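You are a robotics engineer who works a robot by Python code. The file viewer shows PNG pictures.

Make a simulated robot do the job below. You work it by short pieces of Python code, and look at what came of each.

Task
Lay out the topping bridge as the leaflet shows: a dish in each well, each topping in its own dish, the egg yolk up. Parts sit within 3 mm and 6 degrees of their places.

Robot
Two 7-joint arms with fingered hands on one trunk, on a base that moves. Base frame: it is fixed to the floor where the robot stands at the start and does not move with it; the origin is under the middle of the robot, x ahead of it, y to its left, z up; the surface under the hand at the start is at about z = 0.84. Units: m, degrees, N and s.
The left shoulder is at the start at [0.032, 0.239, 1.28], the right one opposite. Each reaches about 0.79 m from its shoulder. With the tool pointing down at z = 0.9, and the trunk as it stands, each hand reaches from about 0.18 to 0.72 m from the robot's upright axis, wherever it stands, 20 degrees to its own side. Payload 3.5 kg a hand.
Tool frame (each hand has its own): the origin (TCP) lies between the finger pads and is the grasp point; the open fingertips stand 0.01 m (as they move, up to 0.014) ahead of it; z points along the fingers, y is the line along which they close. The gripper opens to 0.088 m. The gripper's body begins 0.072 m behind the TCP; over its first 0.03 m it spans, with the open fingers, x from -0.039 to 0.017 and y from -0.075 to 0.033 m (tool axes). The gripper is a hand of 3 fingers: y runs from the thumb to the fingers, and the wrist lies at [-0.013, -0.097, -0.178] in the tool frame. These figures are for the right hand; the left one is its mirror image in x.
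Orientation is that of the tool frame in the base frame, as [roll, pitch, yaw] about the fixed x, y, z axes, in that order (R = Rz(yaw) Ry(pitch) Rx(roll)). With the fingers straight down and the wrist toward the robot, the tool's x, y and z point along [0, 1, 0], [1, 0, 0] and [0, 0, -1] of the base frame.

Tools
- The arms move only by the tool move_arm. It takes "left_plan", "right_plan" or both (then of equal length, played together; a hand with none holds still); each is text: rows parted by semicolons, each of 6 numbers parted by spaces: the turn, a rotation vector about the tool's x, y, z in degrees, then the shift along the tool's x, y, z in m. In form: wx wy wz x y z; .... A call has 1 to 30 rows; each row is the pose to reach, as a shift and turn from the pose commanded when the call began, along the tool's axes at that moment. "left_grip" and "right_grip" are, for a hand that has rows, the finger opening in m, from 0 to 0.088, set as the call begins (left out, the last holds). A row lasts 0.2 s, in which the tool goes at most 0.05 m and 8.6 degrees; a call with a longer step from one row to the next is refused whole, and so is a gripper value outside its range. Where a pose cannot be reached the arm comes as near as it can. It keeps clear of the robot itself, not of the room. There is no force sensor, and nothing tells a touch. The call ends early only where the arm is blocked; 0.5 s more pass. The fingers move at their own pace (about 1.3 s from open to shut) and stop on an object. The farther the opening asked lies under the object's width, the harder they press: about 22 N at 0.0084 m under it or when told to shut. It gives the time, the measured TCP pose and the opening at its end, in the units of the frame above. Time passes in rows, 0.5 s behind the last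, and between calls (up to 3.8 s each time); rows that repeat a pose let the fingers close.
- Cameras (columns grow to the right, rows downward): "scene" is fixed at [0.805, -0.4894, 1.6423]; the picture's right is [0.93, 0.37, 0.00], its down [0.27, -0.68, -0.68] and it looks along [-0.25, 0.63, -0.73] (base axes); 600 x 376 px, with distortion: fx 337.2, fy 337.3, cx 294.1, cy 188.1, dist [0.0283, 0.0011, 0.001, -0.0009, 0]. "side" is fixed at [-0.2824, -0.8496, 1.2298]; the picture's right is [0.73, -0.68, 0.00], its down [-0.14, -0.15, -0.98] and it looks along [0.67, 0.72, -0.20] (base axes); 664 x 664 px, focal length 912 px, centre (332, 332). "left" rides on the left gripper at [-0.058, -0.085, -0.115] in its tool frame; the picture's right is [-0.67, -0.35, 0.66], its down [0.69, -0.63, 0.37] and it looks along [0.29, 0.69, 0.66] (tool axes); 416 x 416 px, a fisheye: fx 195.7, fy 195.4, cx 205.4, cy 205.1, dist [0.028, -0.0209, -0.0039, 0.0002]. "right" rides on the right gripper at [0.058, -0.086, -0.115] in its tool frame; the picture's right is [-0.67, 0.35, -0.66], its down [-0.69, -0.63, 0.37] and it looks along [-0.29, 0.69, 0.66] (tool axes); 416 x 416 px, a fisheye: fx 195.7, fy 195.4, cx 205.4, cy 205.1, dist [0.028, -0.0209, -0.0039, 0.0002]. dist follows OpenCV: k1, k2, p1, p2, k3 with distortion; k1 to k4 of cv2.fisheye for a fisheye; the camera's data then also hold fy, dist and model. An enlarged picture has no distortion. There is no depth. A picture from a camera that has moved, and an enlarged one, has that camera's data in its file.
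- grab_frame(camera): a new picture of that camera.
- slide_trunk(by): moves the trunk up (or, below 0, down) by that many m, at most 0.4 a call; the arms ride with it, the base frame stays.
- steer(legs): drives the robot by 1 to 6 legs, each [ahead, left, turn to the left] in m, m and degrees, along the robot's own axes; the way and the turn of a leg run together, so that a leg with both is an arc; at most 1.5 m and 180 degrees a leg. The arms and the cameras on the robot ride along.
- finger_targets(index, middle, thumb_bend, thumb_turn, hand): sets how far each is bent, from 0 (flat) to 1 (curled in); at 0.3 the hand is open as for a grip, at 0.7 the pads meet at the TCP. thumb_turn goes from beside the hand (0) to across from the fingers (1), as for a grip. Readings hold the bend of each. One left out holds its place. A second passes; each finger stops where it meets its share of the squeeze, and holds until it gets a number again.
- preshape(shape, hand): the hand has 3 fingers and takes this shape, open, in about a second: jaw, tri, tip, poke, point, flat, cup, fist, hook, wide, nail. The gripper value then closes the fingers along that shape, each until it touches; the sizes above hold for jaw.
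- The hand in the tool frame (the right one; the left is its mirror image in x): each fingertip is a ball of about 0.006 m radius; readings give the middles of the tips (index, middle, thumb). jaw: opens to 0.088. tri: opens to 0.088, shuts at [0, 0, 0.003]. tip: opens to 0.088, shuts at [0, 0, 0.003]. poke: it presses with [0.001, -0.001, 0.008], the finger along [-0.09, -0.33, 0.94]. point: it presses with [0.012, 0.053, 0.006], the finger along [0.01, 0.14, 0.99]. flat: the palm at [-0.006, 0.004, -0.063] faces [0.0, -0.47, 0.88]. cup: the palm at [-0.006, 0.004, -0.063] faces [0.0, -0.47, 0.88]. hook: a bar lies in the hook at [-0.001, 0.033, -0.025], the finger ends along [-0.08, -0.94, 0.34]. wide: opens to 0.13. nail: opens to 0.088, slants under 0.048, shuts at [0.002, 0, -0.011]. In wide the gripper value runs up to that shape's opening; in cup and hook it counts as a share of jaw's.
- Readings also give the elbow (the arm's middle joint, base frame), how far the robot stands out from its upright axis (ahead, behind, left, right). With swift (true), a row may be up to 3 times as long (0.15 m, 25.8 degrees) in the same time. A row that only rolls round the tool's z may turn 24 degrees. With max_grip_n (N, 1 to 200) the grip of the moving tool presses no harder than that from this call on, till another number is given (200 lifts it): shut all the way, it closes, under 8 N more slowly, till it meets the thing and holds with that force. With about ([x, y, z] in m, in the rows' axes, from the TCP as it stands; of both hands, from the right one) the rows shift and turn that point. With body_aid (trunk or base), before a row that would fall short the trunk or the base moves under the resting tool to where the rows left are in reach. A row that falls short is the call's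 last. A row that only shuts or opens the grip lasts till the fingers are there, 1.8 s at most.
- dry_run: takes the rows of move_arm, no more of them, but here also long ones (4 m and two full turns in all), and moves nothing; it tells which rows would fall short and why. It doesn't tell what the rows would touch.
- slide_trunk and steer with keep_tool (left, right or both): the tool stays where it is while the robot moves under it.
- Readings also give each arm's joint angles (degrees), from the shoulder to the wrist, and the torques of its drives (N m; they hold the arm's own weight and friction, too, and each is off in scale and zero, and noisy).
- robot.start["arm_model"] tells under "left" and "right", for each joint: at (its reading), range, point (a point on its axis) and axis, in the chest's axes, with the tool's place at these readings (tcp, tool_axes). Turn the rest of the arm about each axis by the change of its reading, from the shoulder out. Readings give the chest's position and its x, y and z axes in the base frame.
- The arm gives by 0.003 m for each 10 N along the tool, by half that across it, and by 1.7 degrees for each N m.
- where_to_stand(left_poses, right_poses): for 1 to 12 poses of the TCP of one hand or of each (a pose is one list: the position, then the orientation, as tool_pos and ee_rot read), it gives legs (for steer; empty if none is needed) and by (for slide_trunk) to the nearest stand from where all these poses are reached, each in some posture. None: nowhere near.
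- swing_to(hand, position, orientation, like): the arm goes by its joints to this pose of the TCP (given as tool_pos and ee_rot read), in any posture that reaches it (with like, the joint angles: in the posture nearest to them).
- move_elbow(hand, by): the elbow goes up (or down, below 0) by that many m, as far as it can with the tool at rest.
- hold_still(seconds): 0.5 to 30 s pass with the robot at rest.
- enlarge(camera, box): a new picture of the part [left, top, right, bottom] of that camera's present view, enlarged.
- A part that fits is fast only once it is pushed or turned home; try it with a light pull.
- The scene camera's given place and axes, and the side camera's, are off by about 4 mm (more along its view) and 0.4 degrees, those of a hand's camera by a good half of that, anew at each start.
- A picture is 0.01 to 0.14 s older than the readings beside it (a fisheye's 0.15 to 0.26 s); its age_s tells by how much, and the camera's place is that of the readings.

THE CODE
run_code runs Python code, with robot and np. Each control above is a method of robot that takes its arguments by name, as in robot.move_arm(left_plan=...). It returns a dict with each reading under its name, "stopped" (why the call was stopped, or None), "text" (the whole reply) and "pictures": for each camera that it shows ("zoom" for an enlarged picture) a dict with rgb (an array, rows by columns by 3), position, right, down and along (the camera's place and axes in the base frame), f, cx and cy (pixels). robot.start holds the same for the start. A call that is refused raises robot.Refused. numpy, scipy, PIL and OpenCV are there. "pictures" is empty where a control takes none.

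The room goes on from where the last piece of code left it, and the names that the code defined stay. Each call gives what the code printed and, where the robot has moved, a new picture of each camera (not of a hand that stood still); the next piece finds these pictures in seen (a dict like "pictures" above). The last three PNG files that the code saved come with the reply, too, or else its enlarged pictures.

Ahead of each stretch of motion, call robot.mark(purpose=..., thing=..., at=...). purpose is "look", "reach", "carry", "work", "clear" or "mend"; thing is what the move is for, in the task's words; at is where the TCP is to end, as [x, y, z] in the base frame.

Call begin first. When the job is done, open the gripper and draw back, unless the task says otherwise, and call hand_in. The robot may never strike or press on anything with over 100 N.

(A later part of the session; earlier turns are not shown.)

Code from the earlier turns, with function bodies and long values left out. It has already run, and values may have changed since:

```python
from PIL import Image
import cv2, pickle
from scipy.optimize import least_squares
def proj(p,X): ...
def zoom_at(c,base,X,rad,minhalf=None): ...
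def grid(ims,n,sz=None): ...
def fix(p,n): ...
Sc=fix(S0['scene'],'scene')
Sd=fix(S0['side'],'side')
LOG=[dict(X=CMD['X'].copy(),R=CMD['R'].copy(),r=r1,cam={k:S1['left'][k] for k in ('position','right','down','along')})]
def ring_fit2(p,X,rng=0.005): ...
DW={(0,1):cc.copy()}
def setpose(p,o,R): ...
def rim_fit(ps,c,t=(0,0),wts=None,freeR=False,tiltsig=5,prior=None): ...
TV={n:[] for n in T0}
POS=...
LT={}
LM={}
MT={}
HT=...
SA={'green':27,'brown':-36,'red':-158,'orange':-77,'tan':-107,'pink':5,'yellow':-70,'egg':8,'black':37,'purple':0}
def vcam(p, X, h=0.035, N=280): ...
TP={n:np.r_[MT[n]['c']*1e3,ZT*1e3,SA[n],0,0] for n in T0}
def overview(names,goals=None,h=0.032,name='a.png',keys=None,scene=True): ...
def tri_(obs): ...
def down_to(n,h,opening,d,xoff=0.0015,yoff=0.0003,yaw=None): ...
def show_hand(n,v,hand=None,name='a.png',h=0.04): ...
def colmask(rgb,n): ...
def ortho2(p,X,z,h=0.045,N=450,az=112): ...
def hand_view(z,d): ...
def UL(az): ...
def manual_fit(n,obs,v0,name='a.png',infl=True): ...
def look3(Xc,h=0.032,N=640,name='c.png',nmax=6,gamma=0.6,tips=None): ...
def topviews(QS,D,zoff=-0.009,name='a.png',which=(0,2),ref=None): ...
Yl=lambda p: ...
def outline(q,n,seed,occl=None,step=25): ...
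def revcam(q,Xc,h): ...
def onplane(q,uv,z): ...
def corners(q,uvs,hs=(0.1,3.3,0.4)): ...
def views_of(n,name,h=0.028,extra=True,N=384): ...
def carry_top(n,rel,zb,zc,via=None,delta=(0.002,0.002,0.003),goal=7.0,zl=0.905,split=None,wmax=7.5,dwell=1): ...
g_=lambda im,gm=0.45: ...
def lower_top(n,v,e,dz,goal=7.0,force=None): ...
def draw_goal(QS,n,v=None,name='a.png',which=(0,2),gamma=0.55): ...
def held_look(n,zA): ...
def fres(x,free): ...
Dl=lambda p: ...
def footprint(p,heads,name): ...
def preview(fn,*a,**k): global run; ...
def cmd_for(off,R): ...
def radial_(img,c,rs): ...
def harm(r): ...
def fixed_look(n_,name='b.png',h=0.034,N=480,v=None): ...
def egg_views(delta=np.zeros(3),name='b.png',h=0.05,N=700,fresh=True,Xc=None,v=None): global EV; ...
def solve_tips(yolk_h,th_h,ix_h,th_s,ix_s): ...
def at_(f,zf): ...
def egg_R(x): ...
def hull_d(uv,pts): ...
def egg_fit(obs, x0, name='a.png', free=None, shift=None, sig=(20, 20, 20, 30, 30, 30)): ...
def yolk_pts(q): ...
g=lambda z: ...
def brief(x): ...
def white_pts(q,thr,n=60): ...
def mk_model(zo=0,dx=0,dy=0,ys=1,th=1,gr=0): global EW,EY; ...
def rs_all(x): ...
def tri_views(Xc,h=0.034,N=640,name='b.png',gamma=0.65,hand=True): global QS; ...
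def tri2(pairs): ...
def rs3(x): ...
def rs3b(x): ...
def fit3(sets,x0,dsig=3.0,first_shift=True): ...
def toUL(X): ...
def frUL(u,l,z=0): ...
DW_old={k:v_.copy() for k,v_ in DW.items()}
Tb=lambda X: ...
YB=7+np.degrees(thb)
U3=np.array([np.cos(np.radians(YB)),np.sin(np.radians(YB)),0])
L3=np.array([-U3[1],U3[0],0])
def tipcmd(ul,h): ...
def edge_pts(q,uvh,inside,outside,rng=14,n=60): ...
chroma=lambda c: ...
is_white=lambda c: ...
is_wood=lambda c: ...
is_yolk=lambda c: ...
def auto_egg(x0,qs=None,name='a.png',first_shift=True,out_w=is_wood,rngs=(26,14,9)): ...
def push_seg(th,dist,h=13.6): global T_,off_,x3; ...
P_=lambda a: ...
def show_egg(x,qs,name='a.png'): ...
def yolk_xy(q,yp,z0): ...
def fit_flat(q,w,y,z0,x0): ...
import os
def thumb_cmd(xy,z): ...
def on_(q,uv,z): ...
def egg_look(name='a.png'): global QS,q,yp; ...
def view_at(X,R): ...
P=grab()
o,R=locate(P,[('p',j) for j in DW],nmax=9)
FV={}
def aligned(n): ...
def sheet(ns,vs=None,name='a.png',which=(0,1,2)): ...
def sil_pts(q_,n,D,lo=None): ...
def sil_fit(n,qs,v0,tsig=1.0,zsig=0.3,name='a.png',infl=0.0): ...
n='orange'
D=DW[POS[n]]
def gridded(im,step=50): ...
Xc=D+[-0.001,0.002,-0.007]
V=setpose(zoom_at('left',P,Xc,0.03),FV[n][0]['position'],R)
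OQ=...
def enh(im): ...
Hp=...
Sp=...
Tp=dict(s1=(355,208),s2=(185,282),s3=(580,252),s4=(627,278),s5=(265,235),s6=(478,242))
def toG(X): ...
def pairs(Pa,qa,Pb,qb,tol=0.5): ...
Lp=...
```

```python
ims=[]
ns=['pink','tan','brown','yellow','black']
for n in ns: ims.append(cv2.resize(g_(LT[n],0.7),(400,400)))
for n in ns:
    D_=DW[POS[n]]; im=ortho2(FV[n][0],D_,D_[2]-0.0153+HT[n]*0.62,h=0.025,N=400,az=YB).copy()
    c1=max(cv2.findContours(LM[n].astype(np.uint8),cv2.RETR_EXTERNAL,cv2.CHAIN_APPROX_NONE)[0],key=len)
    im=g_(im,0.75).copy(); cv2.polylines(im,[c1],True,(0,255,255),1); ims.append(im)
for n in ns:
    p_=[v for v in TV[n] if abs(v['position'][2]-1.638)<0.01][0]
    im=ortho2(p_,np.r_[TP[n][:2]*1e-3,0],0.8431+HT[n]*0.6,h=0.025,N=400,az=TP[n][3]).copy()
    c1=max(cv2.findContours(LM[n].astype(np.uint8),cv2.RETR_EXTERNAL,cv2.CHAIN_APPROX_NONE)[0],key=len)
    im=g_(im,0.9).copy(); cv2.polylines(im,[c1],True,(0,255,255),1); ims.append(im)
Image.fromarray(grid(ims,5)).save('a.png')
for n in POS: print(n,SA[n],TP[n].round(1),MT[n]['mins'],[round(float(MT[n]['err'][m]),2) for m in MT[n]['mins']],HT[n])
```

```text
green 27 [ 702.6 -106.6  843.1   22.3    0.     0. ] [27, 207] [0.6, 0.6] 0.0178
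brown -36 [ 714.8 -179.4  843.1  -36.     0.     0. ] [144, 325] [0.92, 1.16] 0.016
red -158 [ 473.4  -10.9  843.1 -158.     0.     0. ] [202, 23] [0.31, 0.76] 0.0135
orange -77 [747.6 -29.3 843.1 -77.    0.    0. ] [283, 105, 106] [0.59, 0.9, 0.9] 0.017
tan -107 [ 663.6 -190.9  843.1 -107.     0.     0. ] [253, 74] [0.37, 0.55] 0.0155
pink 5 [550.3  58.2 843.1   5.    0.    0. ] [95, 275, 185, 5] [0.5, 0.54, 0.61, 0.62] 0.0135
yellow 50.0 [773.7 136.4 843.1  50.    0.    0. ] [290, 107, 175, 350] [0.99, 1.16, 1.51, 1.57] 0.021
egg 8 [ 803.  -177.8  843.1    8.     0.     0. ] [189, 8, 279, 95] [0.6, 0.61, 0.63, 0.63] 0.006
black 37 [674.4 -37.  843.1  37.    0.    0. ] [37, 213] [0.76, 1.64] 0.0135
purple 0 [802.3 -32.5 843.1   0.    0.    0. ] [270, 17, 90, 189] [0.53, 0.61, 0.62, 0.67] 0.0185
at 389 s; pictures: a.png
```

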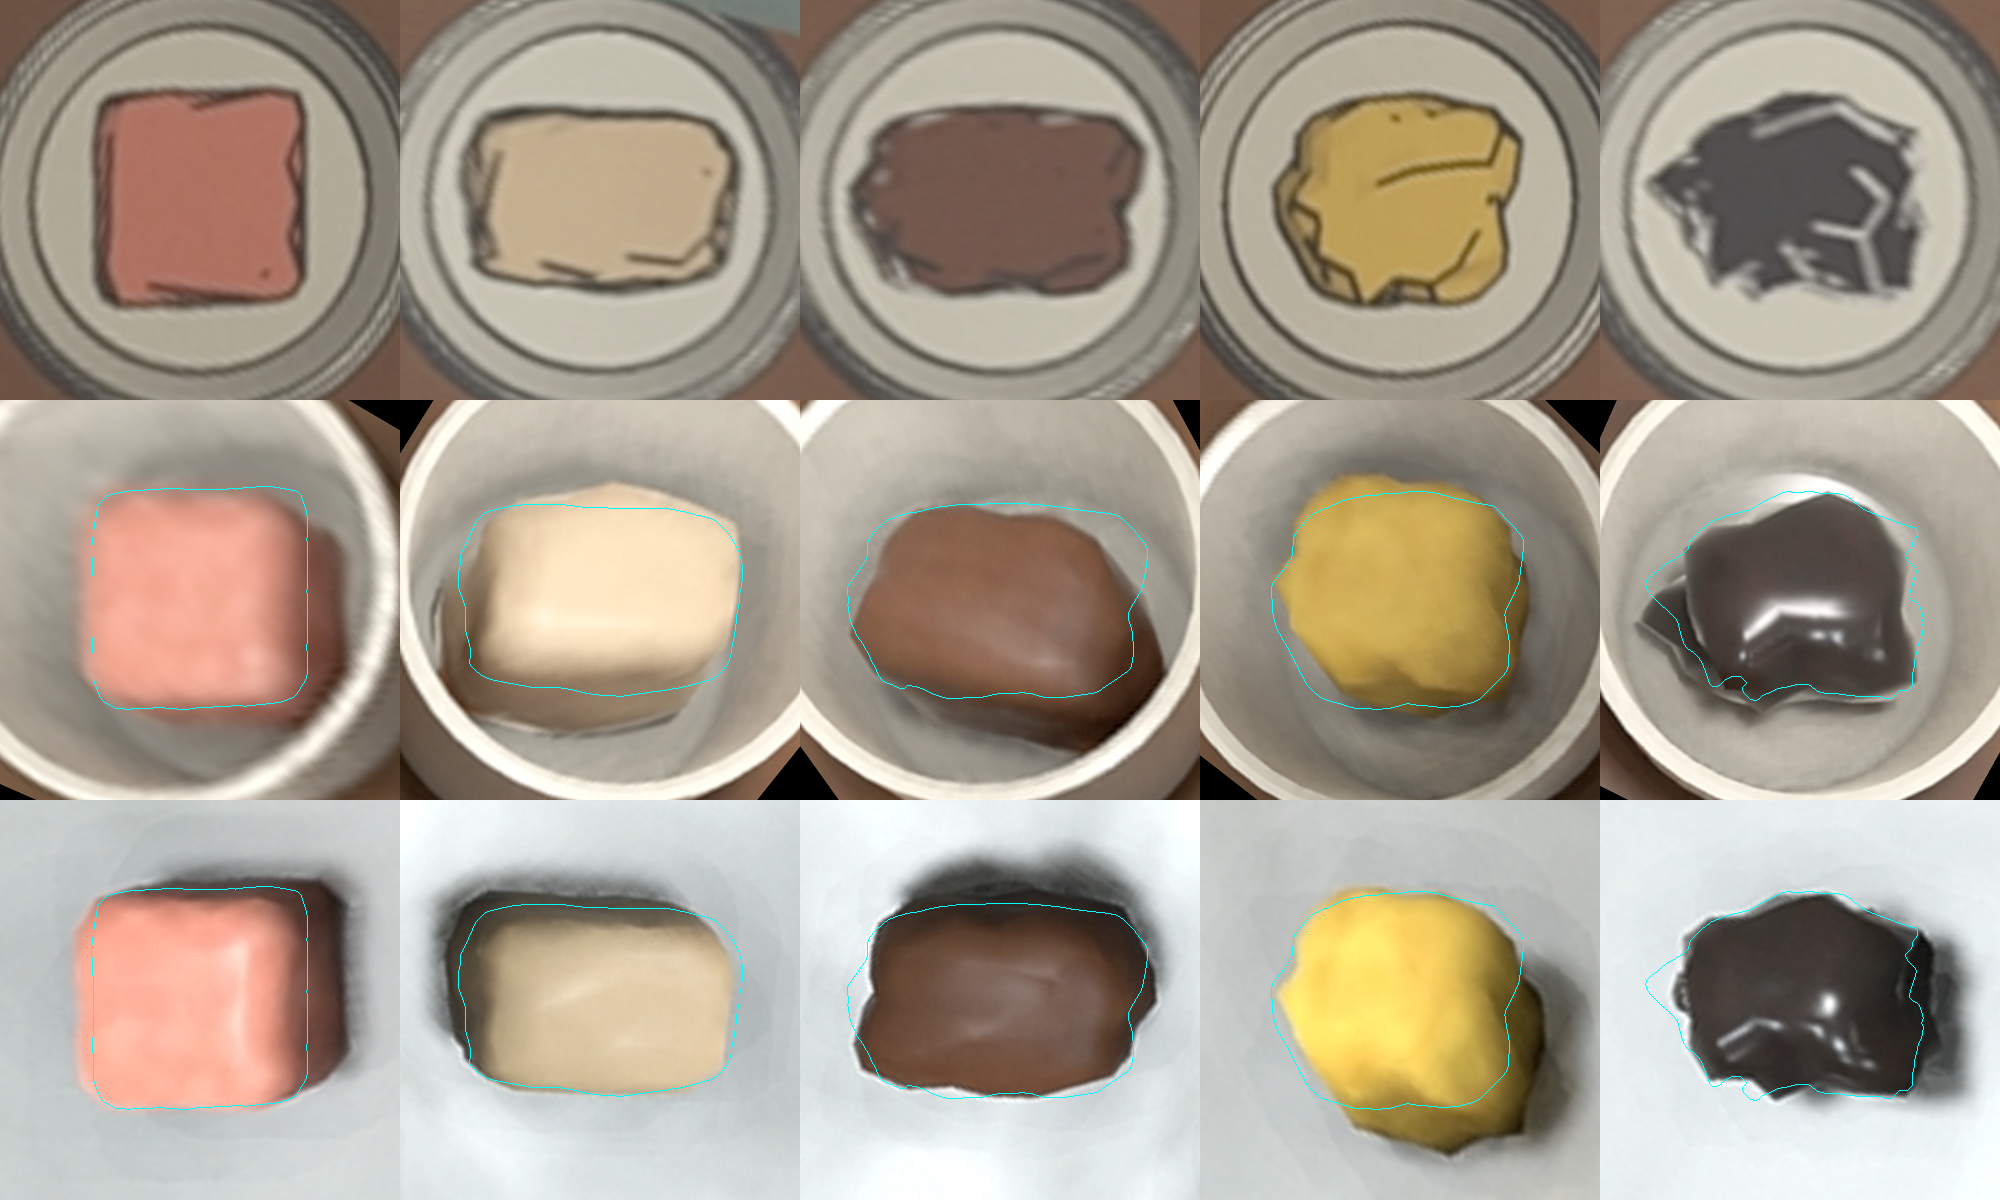

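```python
import json,glob
fs=sorted(glob.glob('pics/*')); print(len(fs),fs[:6],fs[-3:])
im=Image.open(fs[-1]); print(im.info if hasattr(im,'info') else None)
```

```text
4342 ['pics/000_left.json', 'pics/000_left.png', 'pics/000_right.json', 'pics/000_right.png', 'pics/000_scene.json', 'pics/000_scene.png'] ['pics/999_scene.png', 'pics/999_side.json', 'pics/999_side.png']
{}
at 389 s; pictures: none, as the robot has not moved
```

```python
print(open('pics/1964_zoom.json').read()[:600])
IDX=[]
for f in glob.glob('pics/*_zoom.json'):
    j=json.load(open(f)); j['file']=f[:-5]+'.png'; j['i']=int(os.path.basename(f).split('_')[0])
    for k_ in ('position','right','down','along'): j[k_]=np.array(j[k_])
    IDX.append(j)
IDX.sort(key=lambda j:j['i']); print(len(IDX))
def looks_at(X,dmax=0.3,i0=0,i1=1e9,marg=0.016):
    out=[]
    for j in IDX:
        d=X-j['position']; z=d@j['along']
        if z<=0 or np.linalg.norm(d)>dmax or not i0<=j['i']<=i1: continue
        u=j['cx']+j['f']*d@j['right']/z; v=j['cy']+j['f']*d@j['down']/z; m=marg*j['f']/z
        W_,H_=Image.open(j['file']).size
        if m<u<W_-m and m<v<H_-m: out.append((j,np.linalg.norm(d),z/j['f']*1e3))
    return out
for X in (np.array([0.5503,0.0582,0.85]),DW_old[(4,0)]-[0,0,0.008]):
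    print([(j['i'],round(d,2),round(mm,2),int(np.degrees(np.arcsin((j['position'][2]-X[2])/d)))) for j,d,mm in looks_at(X,0.26)][:80])
```

```text
{"position": [0.805, -0.4894, 1.6423], "right": [0.9306, 0.366, 0.0], "down": [0.269, -0.684, -0.6781], "along": [-0.2482, 0.631, -0.735], "f": 1983.8, "cx": 256.4, "cy": 353.4, "age_s": 0.054}
1386
[(549, np.float64(0.18), np.float64(0.37), 55), (554, np.float64(0.18), np.float64(0.17), 55), (557, np.float64(0.16), np.float64(0.19), 48), (1881, np.float64(0.17), np.float64(0.32), 51), (1905, np.float64(0.17), np.float64(0.33), 51)]
[(226, np.float64(0.18), np.float64(0.2), 47), (234, np.float64(0.17), np.float64(0.19), 45), (255, np.float64(0.17), np.float64(0.33), 50), (265, np.float64(0.17), np.float64(0.33), 50), (273, np.float64(0.16), np.float64(0.32), 49), (281, np.float64(0.16), np.float64(0.32), 49), (291, np.float64(0.16), np.float64(0.32), 48), (312, np.float64(0.24), np.float64(0.27), 37), (322, np.float64(0.24), np.float64(0.26), 35), (342, np.float64(0.24), np.float64(0.45), 38), (352, np.float64(0.23), np.float64(0.44), 37), (566, np.float64(0.17), np.float64(0.17), 52), (569, np.float64(0.17), np.float64(0.25), 52), (576, np.float64(0.17), np.float64(0.17), 52), (579, np.float64(0.17), np.float64(0.25), 52), (587, np.float64(0.17), np.float64(0.17), 50), (590, np.float64(0.17), np.float64(0.19), 50), (596, np.float64(0.17), np.float64(0.17), 50), (599, np.float64(0.17), np.float64(0.19), 50), (606, np.float64(0.17), np.float64(0.17), 50), (609, np.float64(0.17), np.float64(0.19), 50), (650, np.float64(0.21), np.float64(0.22), 40), (664, np.float64(0.21), np.float64(0.21), 39), (689, np.float64(0.21), np.float64(0.83), 48), (701, np.float64(0.2), np.float64(0.82), 47), (706, np.float64(0.2), np.float64(0.28), 47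), (709, np.float64(0.2), np.float64(0.29), 47), (742, np.float64(0.17), np.float64(0.26), 68), (752, np.float64(0.17), np.float64(0.26), 68), (756, np.float64(0.17), np.float64(0.26), 68), (767, np.float64(0.17), np.float64(0.26), 68), (776, np.float64(0.17), np.float64(0.26), 68), (788, np.float64(0.16), np.float64(0.26), 70), (800, np.float64(0.16), np.float64(0.26), 70), (810, np.float64(0.16), np.float64(0.31), 70), (816, np.float64(0.16), np.float64(0.26), 70), (828, np.float64(0.16), np.float64(0.26), 70), (836, np.float64(0.16), np.float64(0.26), 70), (1056, np.float64(0.23), np.float64(0.23), 35), (1068, np.float64(0.22), np.float64(0.23), 34), (1079, np.float64(0.22), np.float64(0.23), 34), (1095, np.float64(0.24), np.float64(0.43), 40), (1113, np.float64(0.23), np.float64(0.42), 37), (1124, np.float64(0.23), np.float64(0.34), 37)]
at 389 s; pictures: none, as the robot has not moved
```

```python
def load(i):
    j=dict([j for j in IDX if j['i']==i][0]); j['rgb']=np.array(Image.open(j['file']).convert('RGB')); return j
Xp=DW_old[(4,0)]; ims=[]
for i in (606,650,706,742,788,816,1068):
    p_=fix(load(i),'left'); im=ortho2(p_,Xp,Xp[2]-0.004,h=0.022,N=480,az=7); f=im.astype(np.float32); f=f*min(2.2,215/np.percentile(f[180:300,180:300,0],90))
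    ims.append(np.clip(f,0,255).astype(np.uint8))
ims.append(cv2.resize(g_(LT['pink'],0.7)[24:376,24:376],(480,480),interpolation=cv2.INTER_CUBIC))
Image.fromarray(grid(ims,4)).save('a.png')
```

```text
at 389 s; pictures: a.png
```

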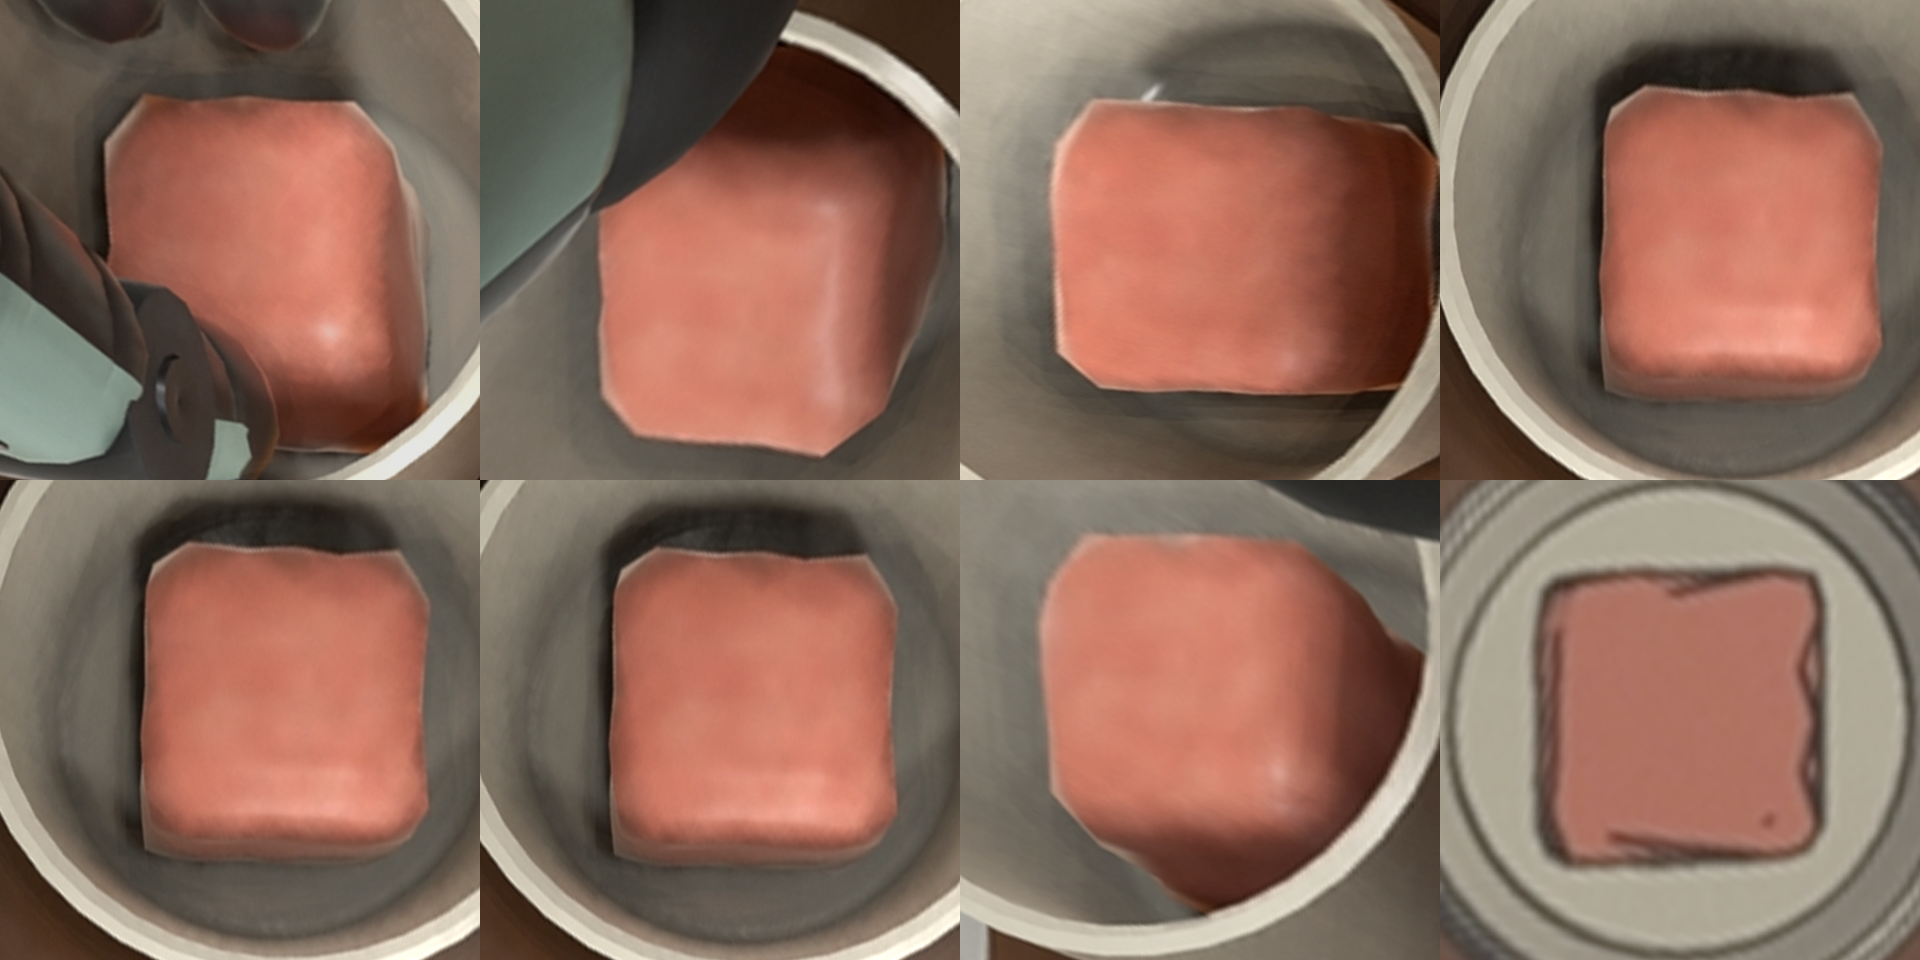

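```python
def yt(R):
    y=R[:,1]; return round(float(np.degrees(np.arctan2(y[1],y[0]))),0), round(float(np.degrees(np.arcsin(y[2]))),0)
for kk in [(1,1),(2,1),(3,1),(3,0)]:
    print(kk, DW_old[kk].round(4), DW[kk].round(4))
    for i,l_ in enumerate(LOG):
        d=l_['X']-DW_old[kk]
        if np.hypot(*d[:2])<0.03 and d[2]<0.012: print('  ',i,l_['r']['time_s'],(d*1e3).round(1),yt(l_['R']),l_['r']['left_width'],l_['r'].get('left_shape'))
```

```text
(1, 1) [0.5895 0.3765 0.8968] [0.5936 0.3801 0.8968]
   41 105.4 [-1.3 -0.6  9.5] (-39.0, 0.0) 0.0515 jaw
   42 106.8 [-0.7 -1.6 -3.4] (-39.0, 0.0) 0.0515 jaw
   43 108.0 [-0.7 -1.6 -3.4] (-39.0, 0.0) 0.0699 jaw
   112 263.7 [-1.9 -3.3  8.1] (8.0, 0.0) 0.0198 jaw
   113 264.9 [-1.9 -3.3  8.1] (8.0, 0.0) 0.0244 jaw
   115 268.2 [ 15.7 -17.2  11.9] (8.0, 15.0) 0.0184 jaw
(2, 1) [0.5814 0.4557 0.9149] [0.5843 0.4584 0.9149]
   31 81.4 [-0.2 -4.9  6.2] (52.0, 0.0) 0.0504 jaw
   32 82.6 [-1.7 -3.5 -5.2] (52.0, 0.0) 0.0504 jaw
   33 83.8 [-1.7 -3.5 -5.2] (52.0, 0.0) 0.0677 jaw
   86 212.8 [-4.7 -4.8 11.3] (88.0, 0.0) 0.0256 jaw
   87 213.9 [-4.7 -4.8 11.3] (88.0, 0.0) 0.0326 jaw
   89 218.1 [ 0.2 -5.7  2.4] (26.0, 0.0) 0.0172 jaw
   90 220.0 [-4.2 -5.3  2.4] (9.0, 0.0) 0.0171 jaw
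   91 223.0 [-3.7 -5.2  0.6] (9.0, 0.0) 0.0091 fingers
   92 224.5 [-4.7 -4.8  0.9] (0.0, 0.0) 0.0111 fingers
(3, 1) [0.5699 0.5313 0.8968] [0.5722 0.5342 0.8968]
   21 57.6 [-0.8 -3.4  7.3] (52.0, 0.0) 0.0505 jaw
   22 58.9 [-1.8 -2.7 -3.3] (52.0, 0.0) 0.0503 jaw
   23 60.1 [-1.8 -2.7 -3.3] (52.0, 0.0) 0.0676 jaw
   73 183.0 [-1.9 -1.8 12. ] (6.0, 0.0) 0.0188 jaw
   74 184.1 [-0.5 -2.4  5.5] (5.0, 0.0) 0.0188 jaw
   75 185.2 [-0.5 -2.4  5.5] (5.0, 0.0) 0.023 jaw
(3, 0) [0.4927 0.5224 0.8968] [0.4943 0.523  0.8968]
   26 70.5 [-0.3 -2.   6.7] (45.0, 0.0) 0.0501 jaw
   27 71.9 [-1.3 -2.4 -3.4] (45.0, 0.0) 0.0501 jaw
   28 73.0 [-1.3 -2.4 -3.4] (45.0, 0.0) 0.0684 jaw
   80 197.9 [ 0.3 -2.1  5.9] (-86.0, 0.0) 0.0229 jaw
   81 199.4 [ 0.3 -2.1  5.9] (-86.0, 0.0) 0.0316 jaw
   95 230.7 [ 0.4 -3.8 11.5] (10.0, 17.0) 0.0241 jaw
   98 235.2 [-2.3 -2.8 -2.6] (41.0, 0.0) 0.0695 jaw
   99 236.5 [-2.3 -2.8 -2.6] (41.0, 0.0) 0.0502 jaw
   100 237.5 [-2.  -2.5 -2.6] (49.0, 0.0) 0.0498 jaw
   101 238.9 [-2.  -2.5 -2.6] (49.0, 0.0) 0.0655 jaw
at 389 s; pictures: none, as the robot has not moved
```

```python
D=DW[(1,1)]; Xr=D+0.052*np.r_[U3[:2],0]+[0,0,0.015]
RQ=[vcam(setpose(zoom_at('left',P,Xr,0.075),o,R),Xr,0.06,700),vcam(fix(zoom_at('scene',Sc,Xr,0.08),'scene'),Xr,0.06,700),vcam(fix(zoom_at('side',Sd,Xr,0.07),'side'),Xr,0.06,700)]
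Image.fromarray(np.hstack([gridded(g_(q_['rgb'],0.7)) for q_ in RQ])).save('a.png')
```

```text
at 389 s; pictures: none, as the robot has not moved
```

View /workdir/runs/start0/a.png

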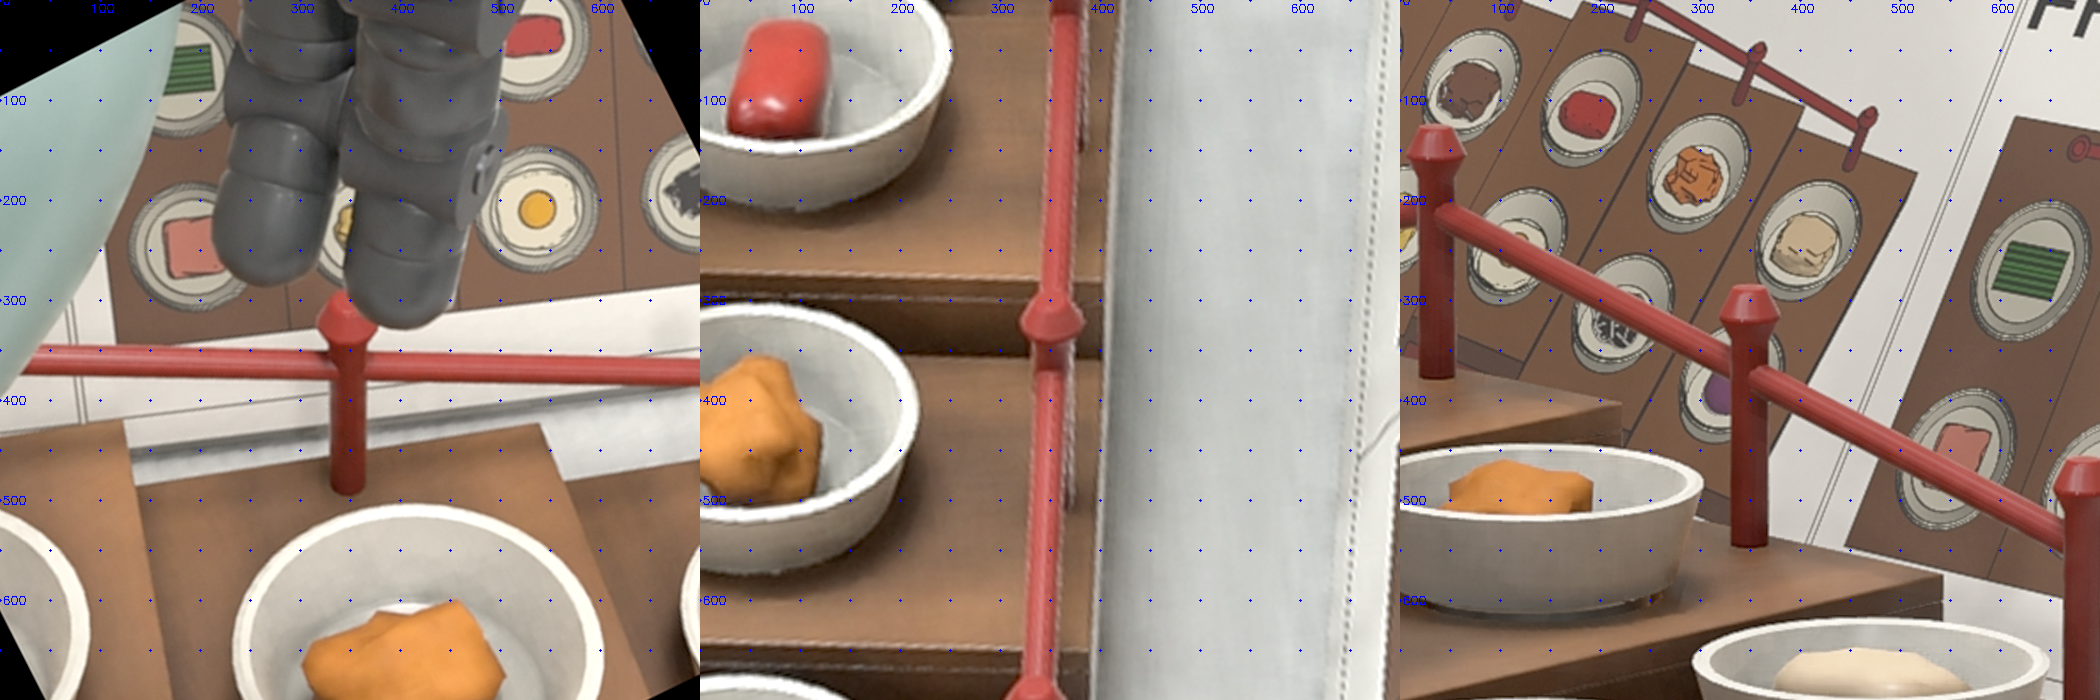

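```python
def relD(X,D=D): d=(X-D)*1e3; return np.array([d@np.r_[U3[:2],0],d@np.r_[L3[:2],0],d[2]]).round(1)
print('knob',relD(tri2([(RQ[0],(349,322)),(RQ[1],(352,322)),(RQ[2],(350,313))])))
print('foot',relD(tri2([(RQ[0],(348,482)),(RQ[2],(350,543))])))
print('rail at post',relD(tri2([(RQ[0],(348,364)),(RQ[2],(350,372))])))
print('riser corner',relD(tri2([(RQ[0],(124,420)),(RQ[1],(403,280)),(RQ[2],(221,402))])))
print('own step corner',relD(tri2([(RQ[0],(540,424)),(RQ[1],(393,652)),(RQ[2],(543,575))])))
print(RQ[2]['mm'])
```

```text
knob [52.3  0.1 21.3]
foot [ 52.4   0.3 -19. ]
rail at post [52.4  0.3 11.1]
riser corner [59.6 39.5 -1.2]
own step corner [ 60.4 -38.5 -19.7]
0.17142857142857143
at 389 s; pictures: none, as the robot has not moved
```

```python
Xp=DW_old[(1,1)]
L_=looks_at(Xp-[0,0,0.008],0.30,i0=1100)
print([(j['i'],round(float(d),2),round(float(mm),2),int(np.degrees(np.arcsin((j['position'][2]-Xp[2])/d))),int(np.degrees(np.arctan2(*(j['position']-Xp)[[1,0]])))) for j,d,mm in L_])
```

```text
[(1102, 0.19, 0.45, 42, 160), (1111, 0.18, 0.39, 38, 161), (1122, 0.18, 0.39, 38, 161), (1161, 0.22, 0.33, 35, -152), (1241, 0.17, 0.2, 48, -135), (1245, 0.17, 0.17, 48, -135), (1249, 0.17, 0.18, 48, -135), (1257, 0.17, 0.17, 47, -137), (1261, 0.17, 0.18, 47, -137), (1269, 0.17, 0.17, 47, -137), (1273, 0.17, 0.17, 47, -137), (1281, 0.17, 0.17, 47, -136), (1285, 0.17, 0.15, 47, -136), (1294, 0.17, 0.83, 39, -131), (1299, 0.17, 0.21, 39, -131), (1306, 0.17, 0.82, 38, -134), (1311, 0.17, 0.2, 38, -134), (1345, 0.2, 0.22, 33, -117), (1357, 0.19, 0.21, 33, -117), (1369, 0.2, 0.21, 33, -117), (1381, 0.2, 0.21, 33, -110), (1417, 0.24, 0.24, 28, -143), (1429, 0.24, 0.25, 26, -143), (1441, 0.24, 0.25, 26, -143), (1453, 0.24, 0.25, 28, -140), (1553, 0.25, 1.15, 36, -150), (1554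, 0.25, 0.26, 36, -150), (1571, 0.22, 0.25, 25, -151), (1581, 0.22, 0.24, 25, -151), (1737, 0.27, 0.39, 34, 137), (1913, 0.22, 0.88, 28, -150), (1914, 0.22, 0.25, 28, -150), (1924, 0.22, 0.25, 25, -149), (1931, 0.22, 0.25, 25, -149), (1938, 0.21, 0.25, 25, -149), (1947, 0.21, 0.25, 24, -149), (1970, 0.3, 0.27, 51, 172), (1973, 0.3, 1.55, 51, 172), (1985, 0.3, 0.27, 51, 172), (1991, 0.3, 1.53, 51, 172), (2006, 0.3, 0.27, 51, 172)]
at 389 s; pictures: none, as the robot has not moved
```

```python
ims=[]
for i in (1245,1261,1273,1285,1299,1311,1345,1381,1417,1554,1737,1914):
    p_=fix(load(i),'left'); Xq=(DW_old if i<1560 else DW)[(1,1)]-[0,0,0.005]; q_=vcam(p_,Xq,0.031,460); im=g_(q_['rgb'],0.7).copy(); cv2.putText(im,str(i),(5,20),0,0.7,(0,0,255),2); ims.append(im)
Image.fromarray(grid(ims,4)).save('a.png')
```

```text
at 389 s; pictures: a.png
```

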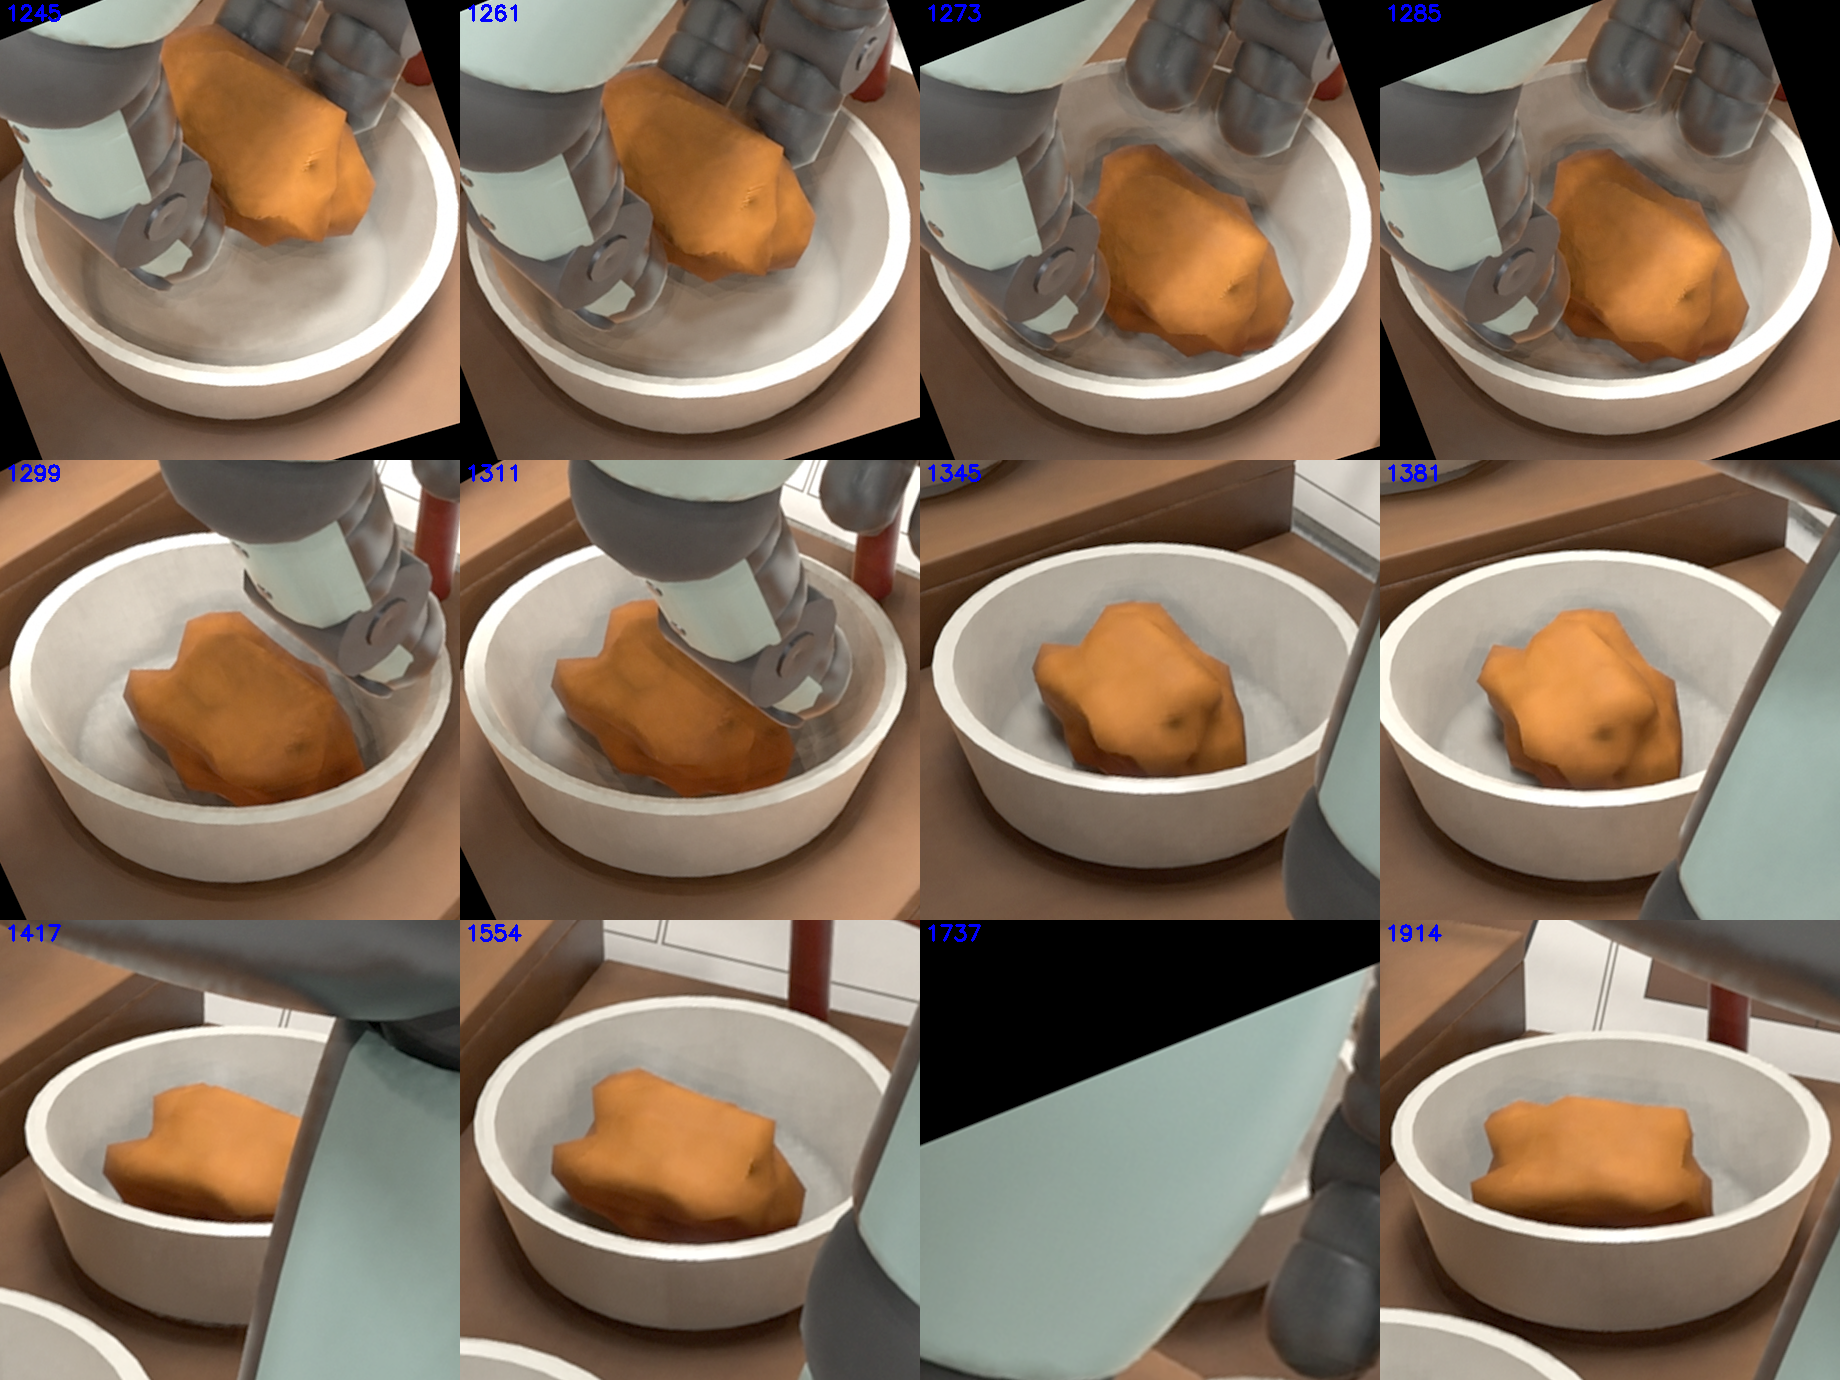

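```python
def leaf_outline(n):
    c1=max(cv2.findContours(LM[n].astype(np.uint8),cv2.RETR_EXTERNAL,cv2.CHAIN_APPROX_NONE)[0],key=len)[:,0].astype(float)
    return np.c_[(199.5-c1[:,1]),(199.5-c1[:,0])]*0.125   # (U,L) mm
def align(p_,D):
    c,s=ring_fit2(p_,D,0.008); cl,t,inf=rim_fit([p_],c)
    d=cl-p_['position']; d/=np.linalg.norm(d); e_=D-cl; e_-=d*(e_@d); p2=dict(p_); p2['position']=p_['position']+e_
    print('  align',(e_*1e3).round(1),inf['n'],inf['med']); return p2
def ext_fit(n,D,obs,yaw0=None,zmid=0.007,flip=False,sy=20,infl=None):
    # obs: (view,(u,v),side) side -1 left, +1 right
    Lo=leaf_outline(n)*(-1 if flip else 1); yaw0=YB if yaw0 is None else yaw0
    def res(x):
        a=np.radians(yaw0+x[2]); Q_=Lo@np.array([[np.cos(a),np.sin(a)],[-np.sin(a),np.cos(a)]])+x[:2]; out=[]
        for q_,uv,sd in obs:
            d_=np.array(q_['along'])+np.array(q_['right'])*(uv[0]-q_['cx'])/q_['f']+np.array(q_['down'])*(uv[1]-q_['cy'])/q_['f']
            nrm=np.array([d_[1],-d_[0]]); nrm*=sd/np.linalg.norm(nrm)
            out.append((Q_@nrm).max()-x[3]-((q_['position']-D)[:2]*1e3)@nrm)
        return np.r_[np.array(out)/0.25,x[2]/sy,(x[3]-(0.3 if infl is None else infl))/0.25]
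    s=least_squares(res,[0,0,0,0.3]); cov=np.linalg.inv(s.jac.T@s.jac)
    print(n,'xy',s.x[:2].round(2),'|d|',np.hypot(*s.x[:2]).round(2),'dyaw',s.x[2].round(1),'line',s.x[3].round(2),'res',(s.fun[:-2]*0.25).round(2),'sd',np.sqrt(np.diag(cov)).round(2)); return s.x
D=DW[(1,1)]
q14=vcam(align(fix(load(1914),'left'),D),Xc,0.022,800)
Image.fromarray(gridded(g_(q14['rgb'],0.7))).save('a.png')
```

```text
align [0.3 0.3 0.8] [239] 0.04
at 389 s; pictures: a.png
```

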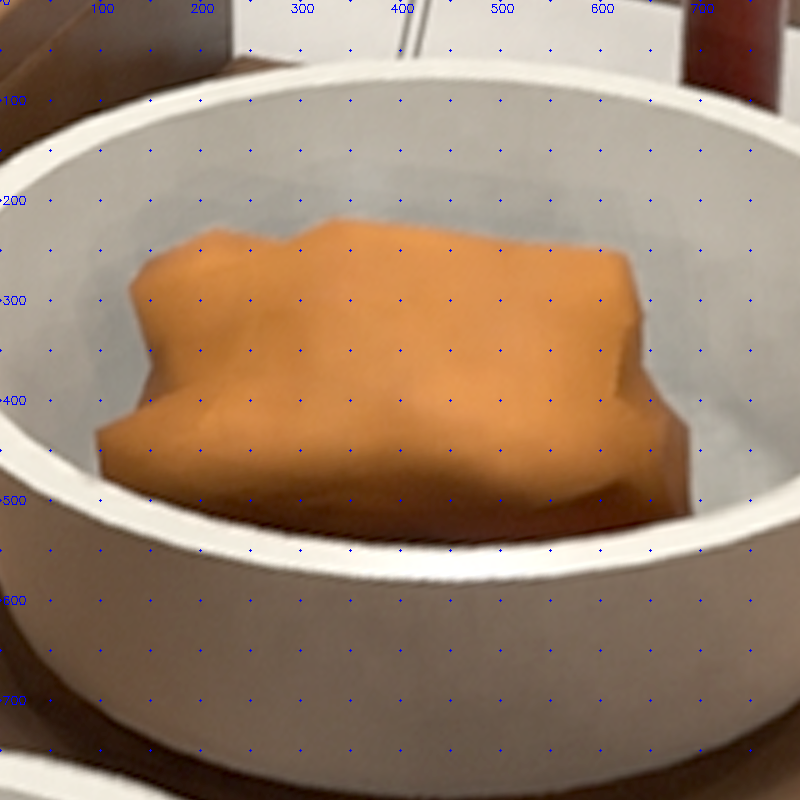

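```python
obs=[(OQ[0],(98,385),-1),(OQ[0],(692,395),1),(OQ[1],(155,312),-1),(OQ[1],(632,385),1),(q14,(96,435),-1),(q14,(691,505),1)]
x=ext_fit('orange',D,obs); x=ext_fit('orange',D,obs[:5])
P14=dict(p1=(96,433),p2=(131,287),p3=(218,229),p4=(335,218),p5=(625,254),p6=(643,315),p7=(688,428),p8=(145,265))
pairs(Hp,OQ[0],P14,q14,0.6); print(); pairs(Sp,OQ[1],P14,q14,0.6)
```

```text
orange xy [-0.88  1.91] |d| 2.1 dyaw -12.6 line 1.05 res [ 0.32 -0.11  0.22 -0.   -0.04  0.37] sd [0.16 0.14 1.99 0.1 ]
orange xy [-0.71  1.69] |d| 1.83 dyaw -10.0 line 0.91 res [ 0.25  0.24  0.05  0.09 -0.02] sd [0.18 0.16 1.9  0.11]
A p5 [ 6.6 -8.2 15.9] 0.02
D p8 [ 1.5 18.5 12.3] 0.05
H p1 [-11.5  15.4   9.1] 0.07

a p1 [-12.   15.2   9.6] 0.13
c p2 [-1.5 18.  12.7] 0.34
c p3 [-1.  12.8 17. ] 0.23
c p8 [-1.3 17.  13.9] 0.27
d p2 [ 4.4 20.9  9. ] 0.18
d p3 [ 4.9 15.5 13.6] 0.06
d p8 [ 4.6 19.9 10.3] 0.45
g p7 [ -8.8 -17.1  15. ] 0.29
h p4 [-0.3  6.2 18.7] 0.29
at 389 s; pictures: none, as the robot has not moved
```

```python
def bigviews(n,N=760,h=0.022):
    D_=DW[POS[n]]; Xc=D_-[0,0,0.007]
    V=setpose(zoom_at('left',P,Xc,0.028),FV[n][0]['position'],R)
    return [vcam(V,Xc,h,N),vcam(fix(zoom_at('scene',Sc,Xc,0.03),'scene'),Xc,h,N),vcam(fix(zoom_at('side',Sd,Xc,0.03),'side'),Xc,h,N)]
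def show4(n,Qs,name='a.png',gam=0.6):
    N=Qs[0]['rgb'].shape[0]
    ims=[gridded(g_(q_['rgb'],gam)) for q_ in Qs[:3]]+[gridded(cv2.resize(g_(LT[n],0.6),(800,800),interpolation=cv2.INTER_CUBIC)[:N,:N])]
    Image.fromarray(grid(ims,2)).save(name)
BQ=bigviews('black'); 
D=DW[POS['black']]
print([(j['i'],round(float(d),2),round(float(mm),2),int(np.degrees(np.arcsin((j['position'][2]-D[2])/d))),int(np.degrees(np.arctan2(*(j['position']-D)[[1,0]])))) for j,d,mm in looks_at(D-[0,0,0.008],0.25,i0=1700)])
show4('black',BQ)
```

```text
[(1737, 0.24, 0.35, 39, 119), (1748, 0.24, 0.21, 39, 119), (1759, 0.23, 0.21, 37, 119), (1771, 0.23, 0.21, 37, 119), (1784, 0.22, 0.19, 36, 120), (1795, 0.22, 0.19, 36, 120), (1806, 0.22, 0.2, 37, 120), (1819, 0.22, 0.2, 37, 124), (1829, 0.22, 0.2, 37, 124), (1840, 0.22, 0.2, 37, 124), (1856, 0.19, 0.17, 45, 138), (1867, 0.19, 0.17, 45, 136), (1912, 0.17, 0.23, 38, -137), (1923, 0.16, 0.24, 35, -136), (1930, 0.16, 0.24, 35, -136), (1937, 0.16, 0.24, 34, -136), (1946, 0.16, 0.25, 34, -136)]
at 389 s; pictures: a.png
```

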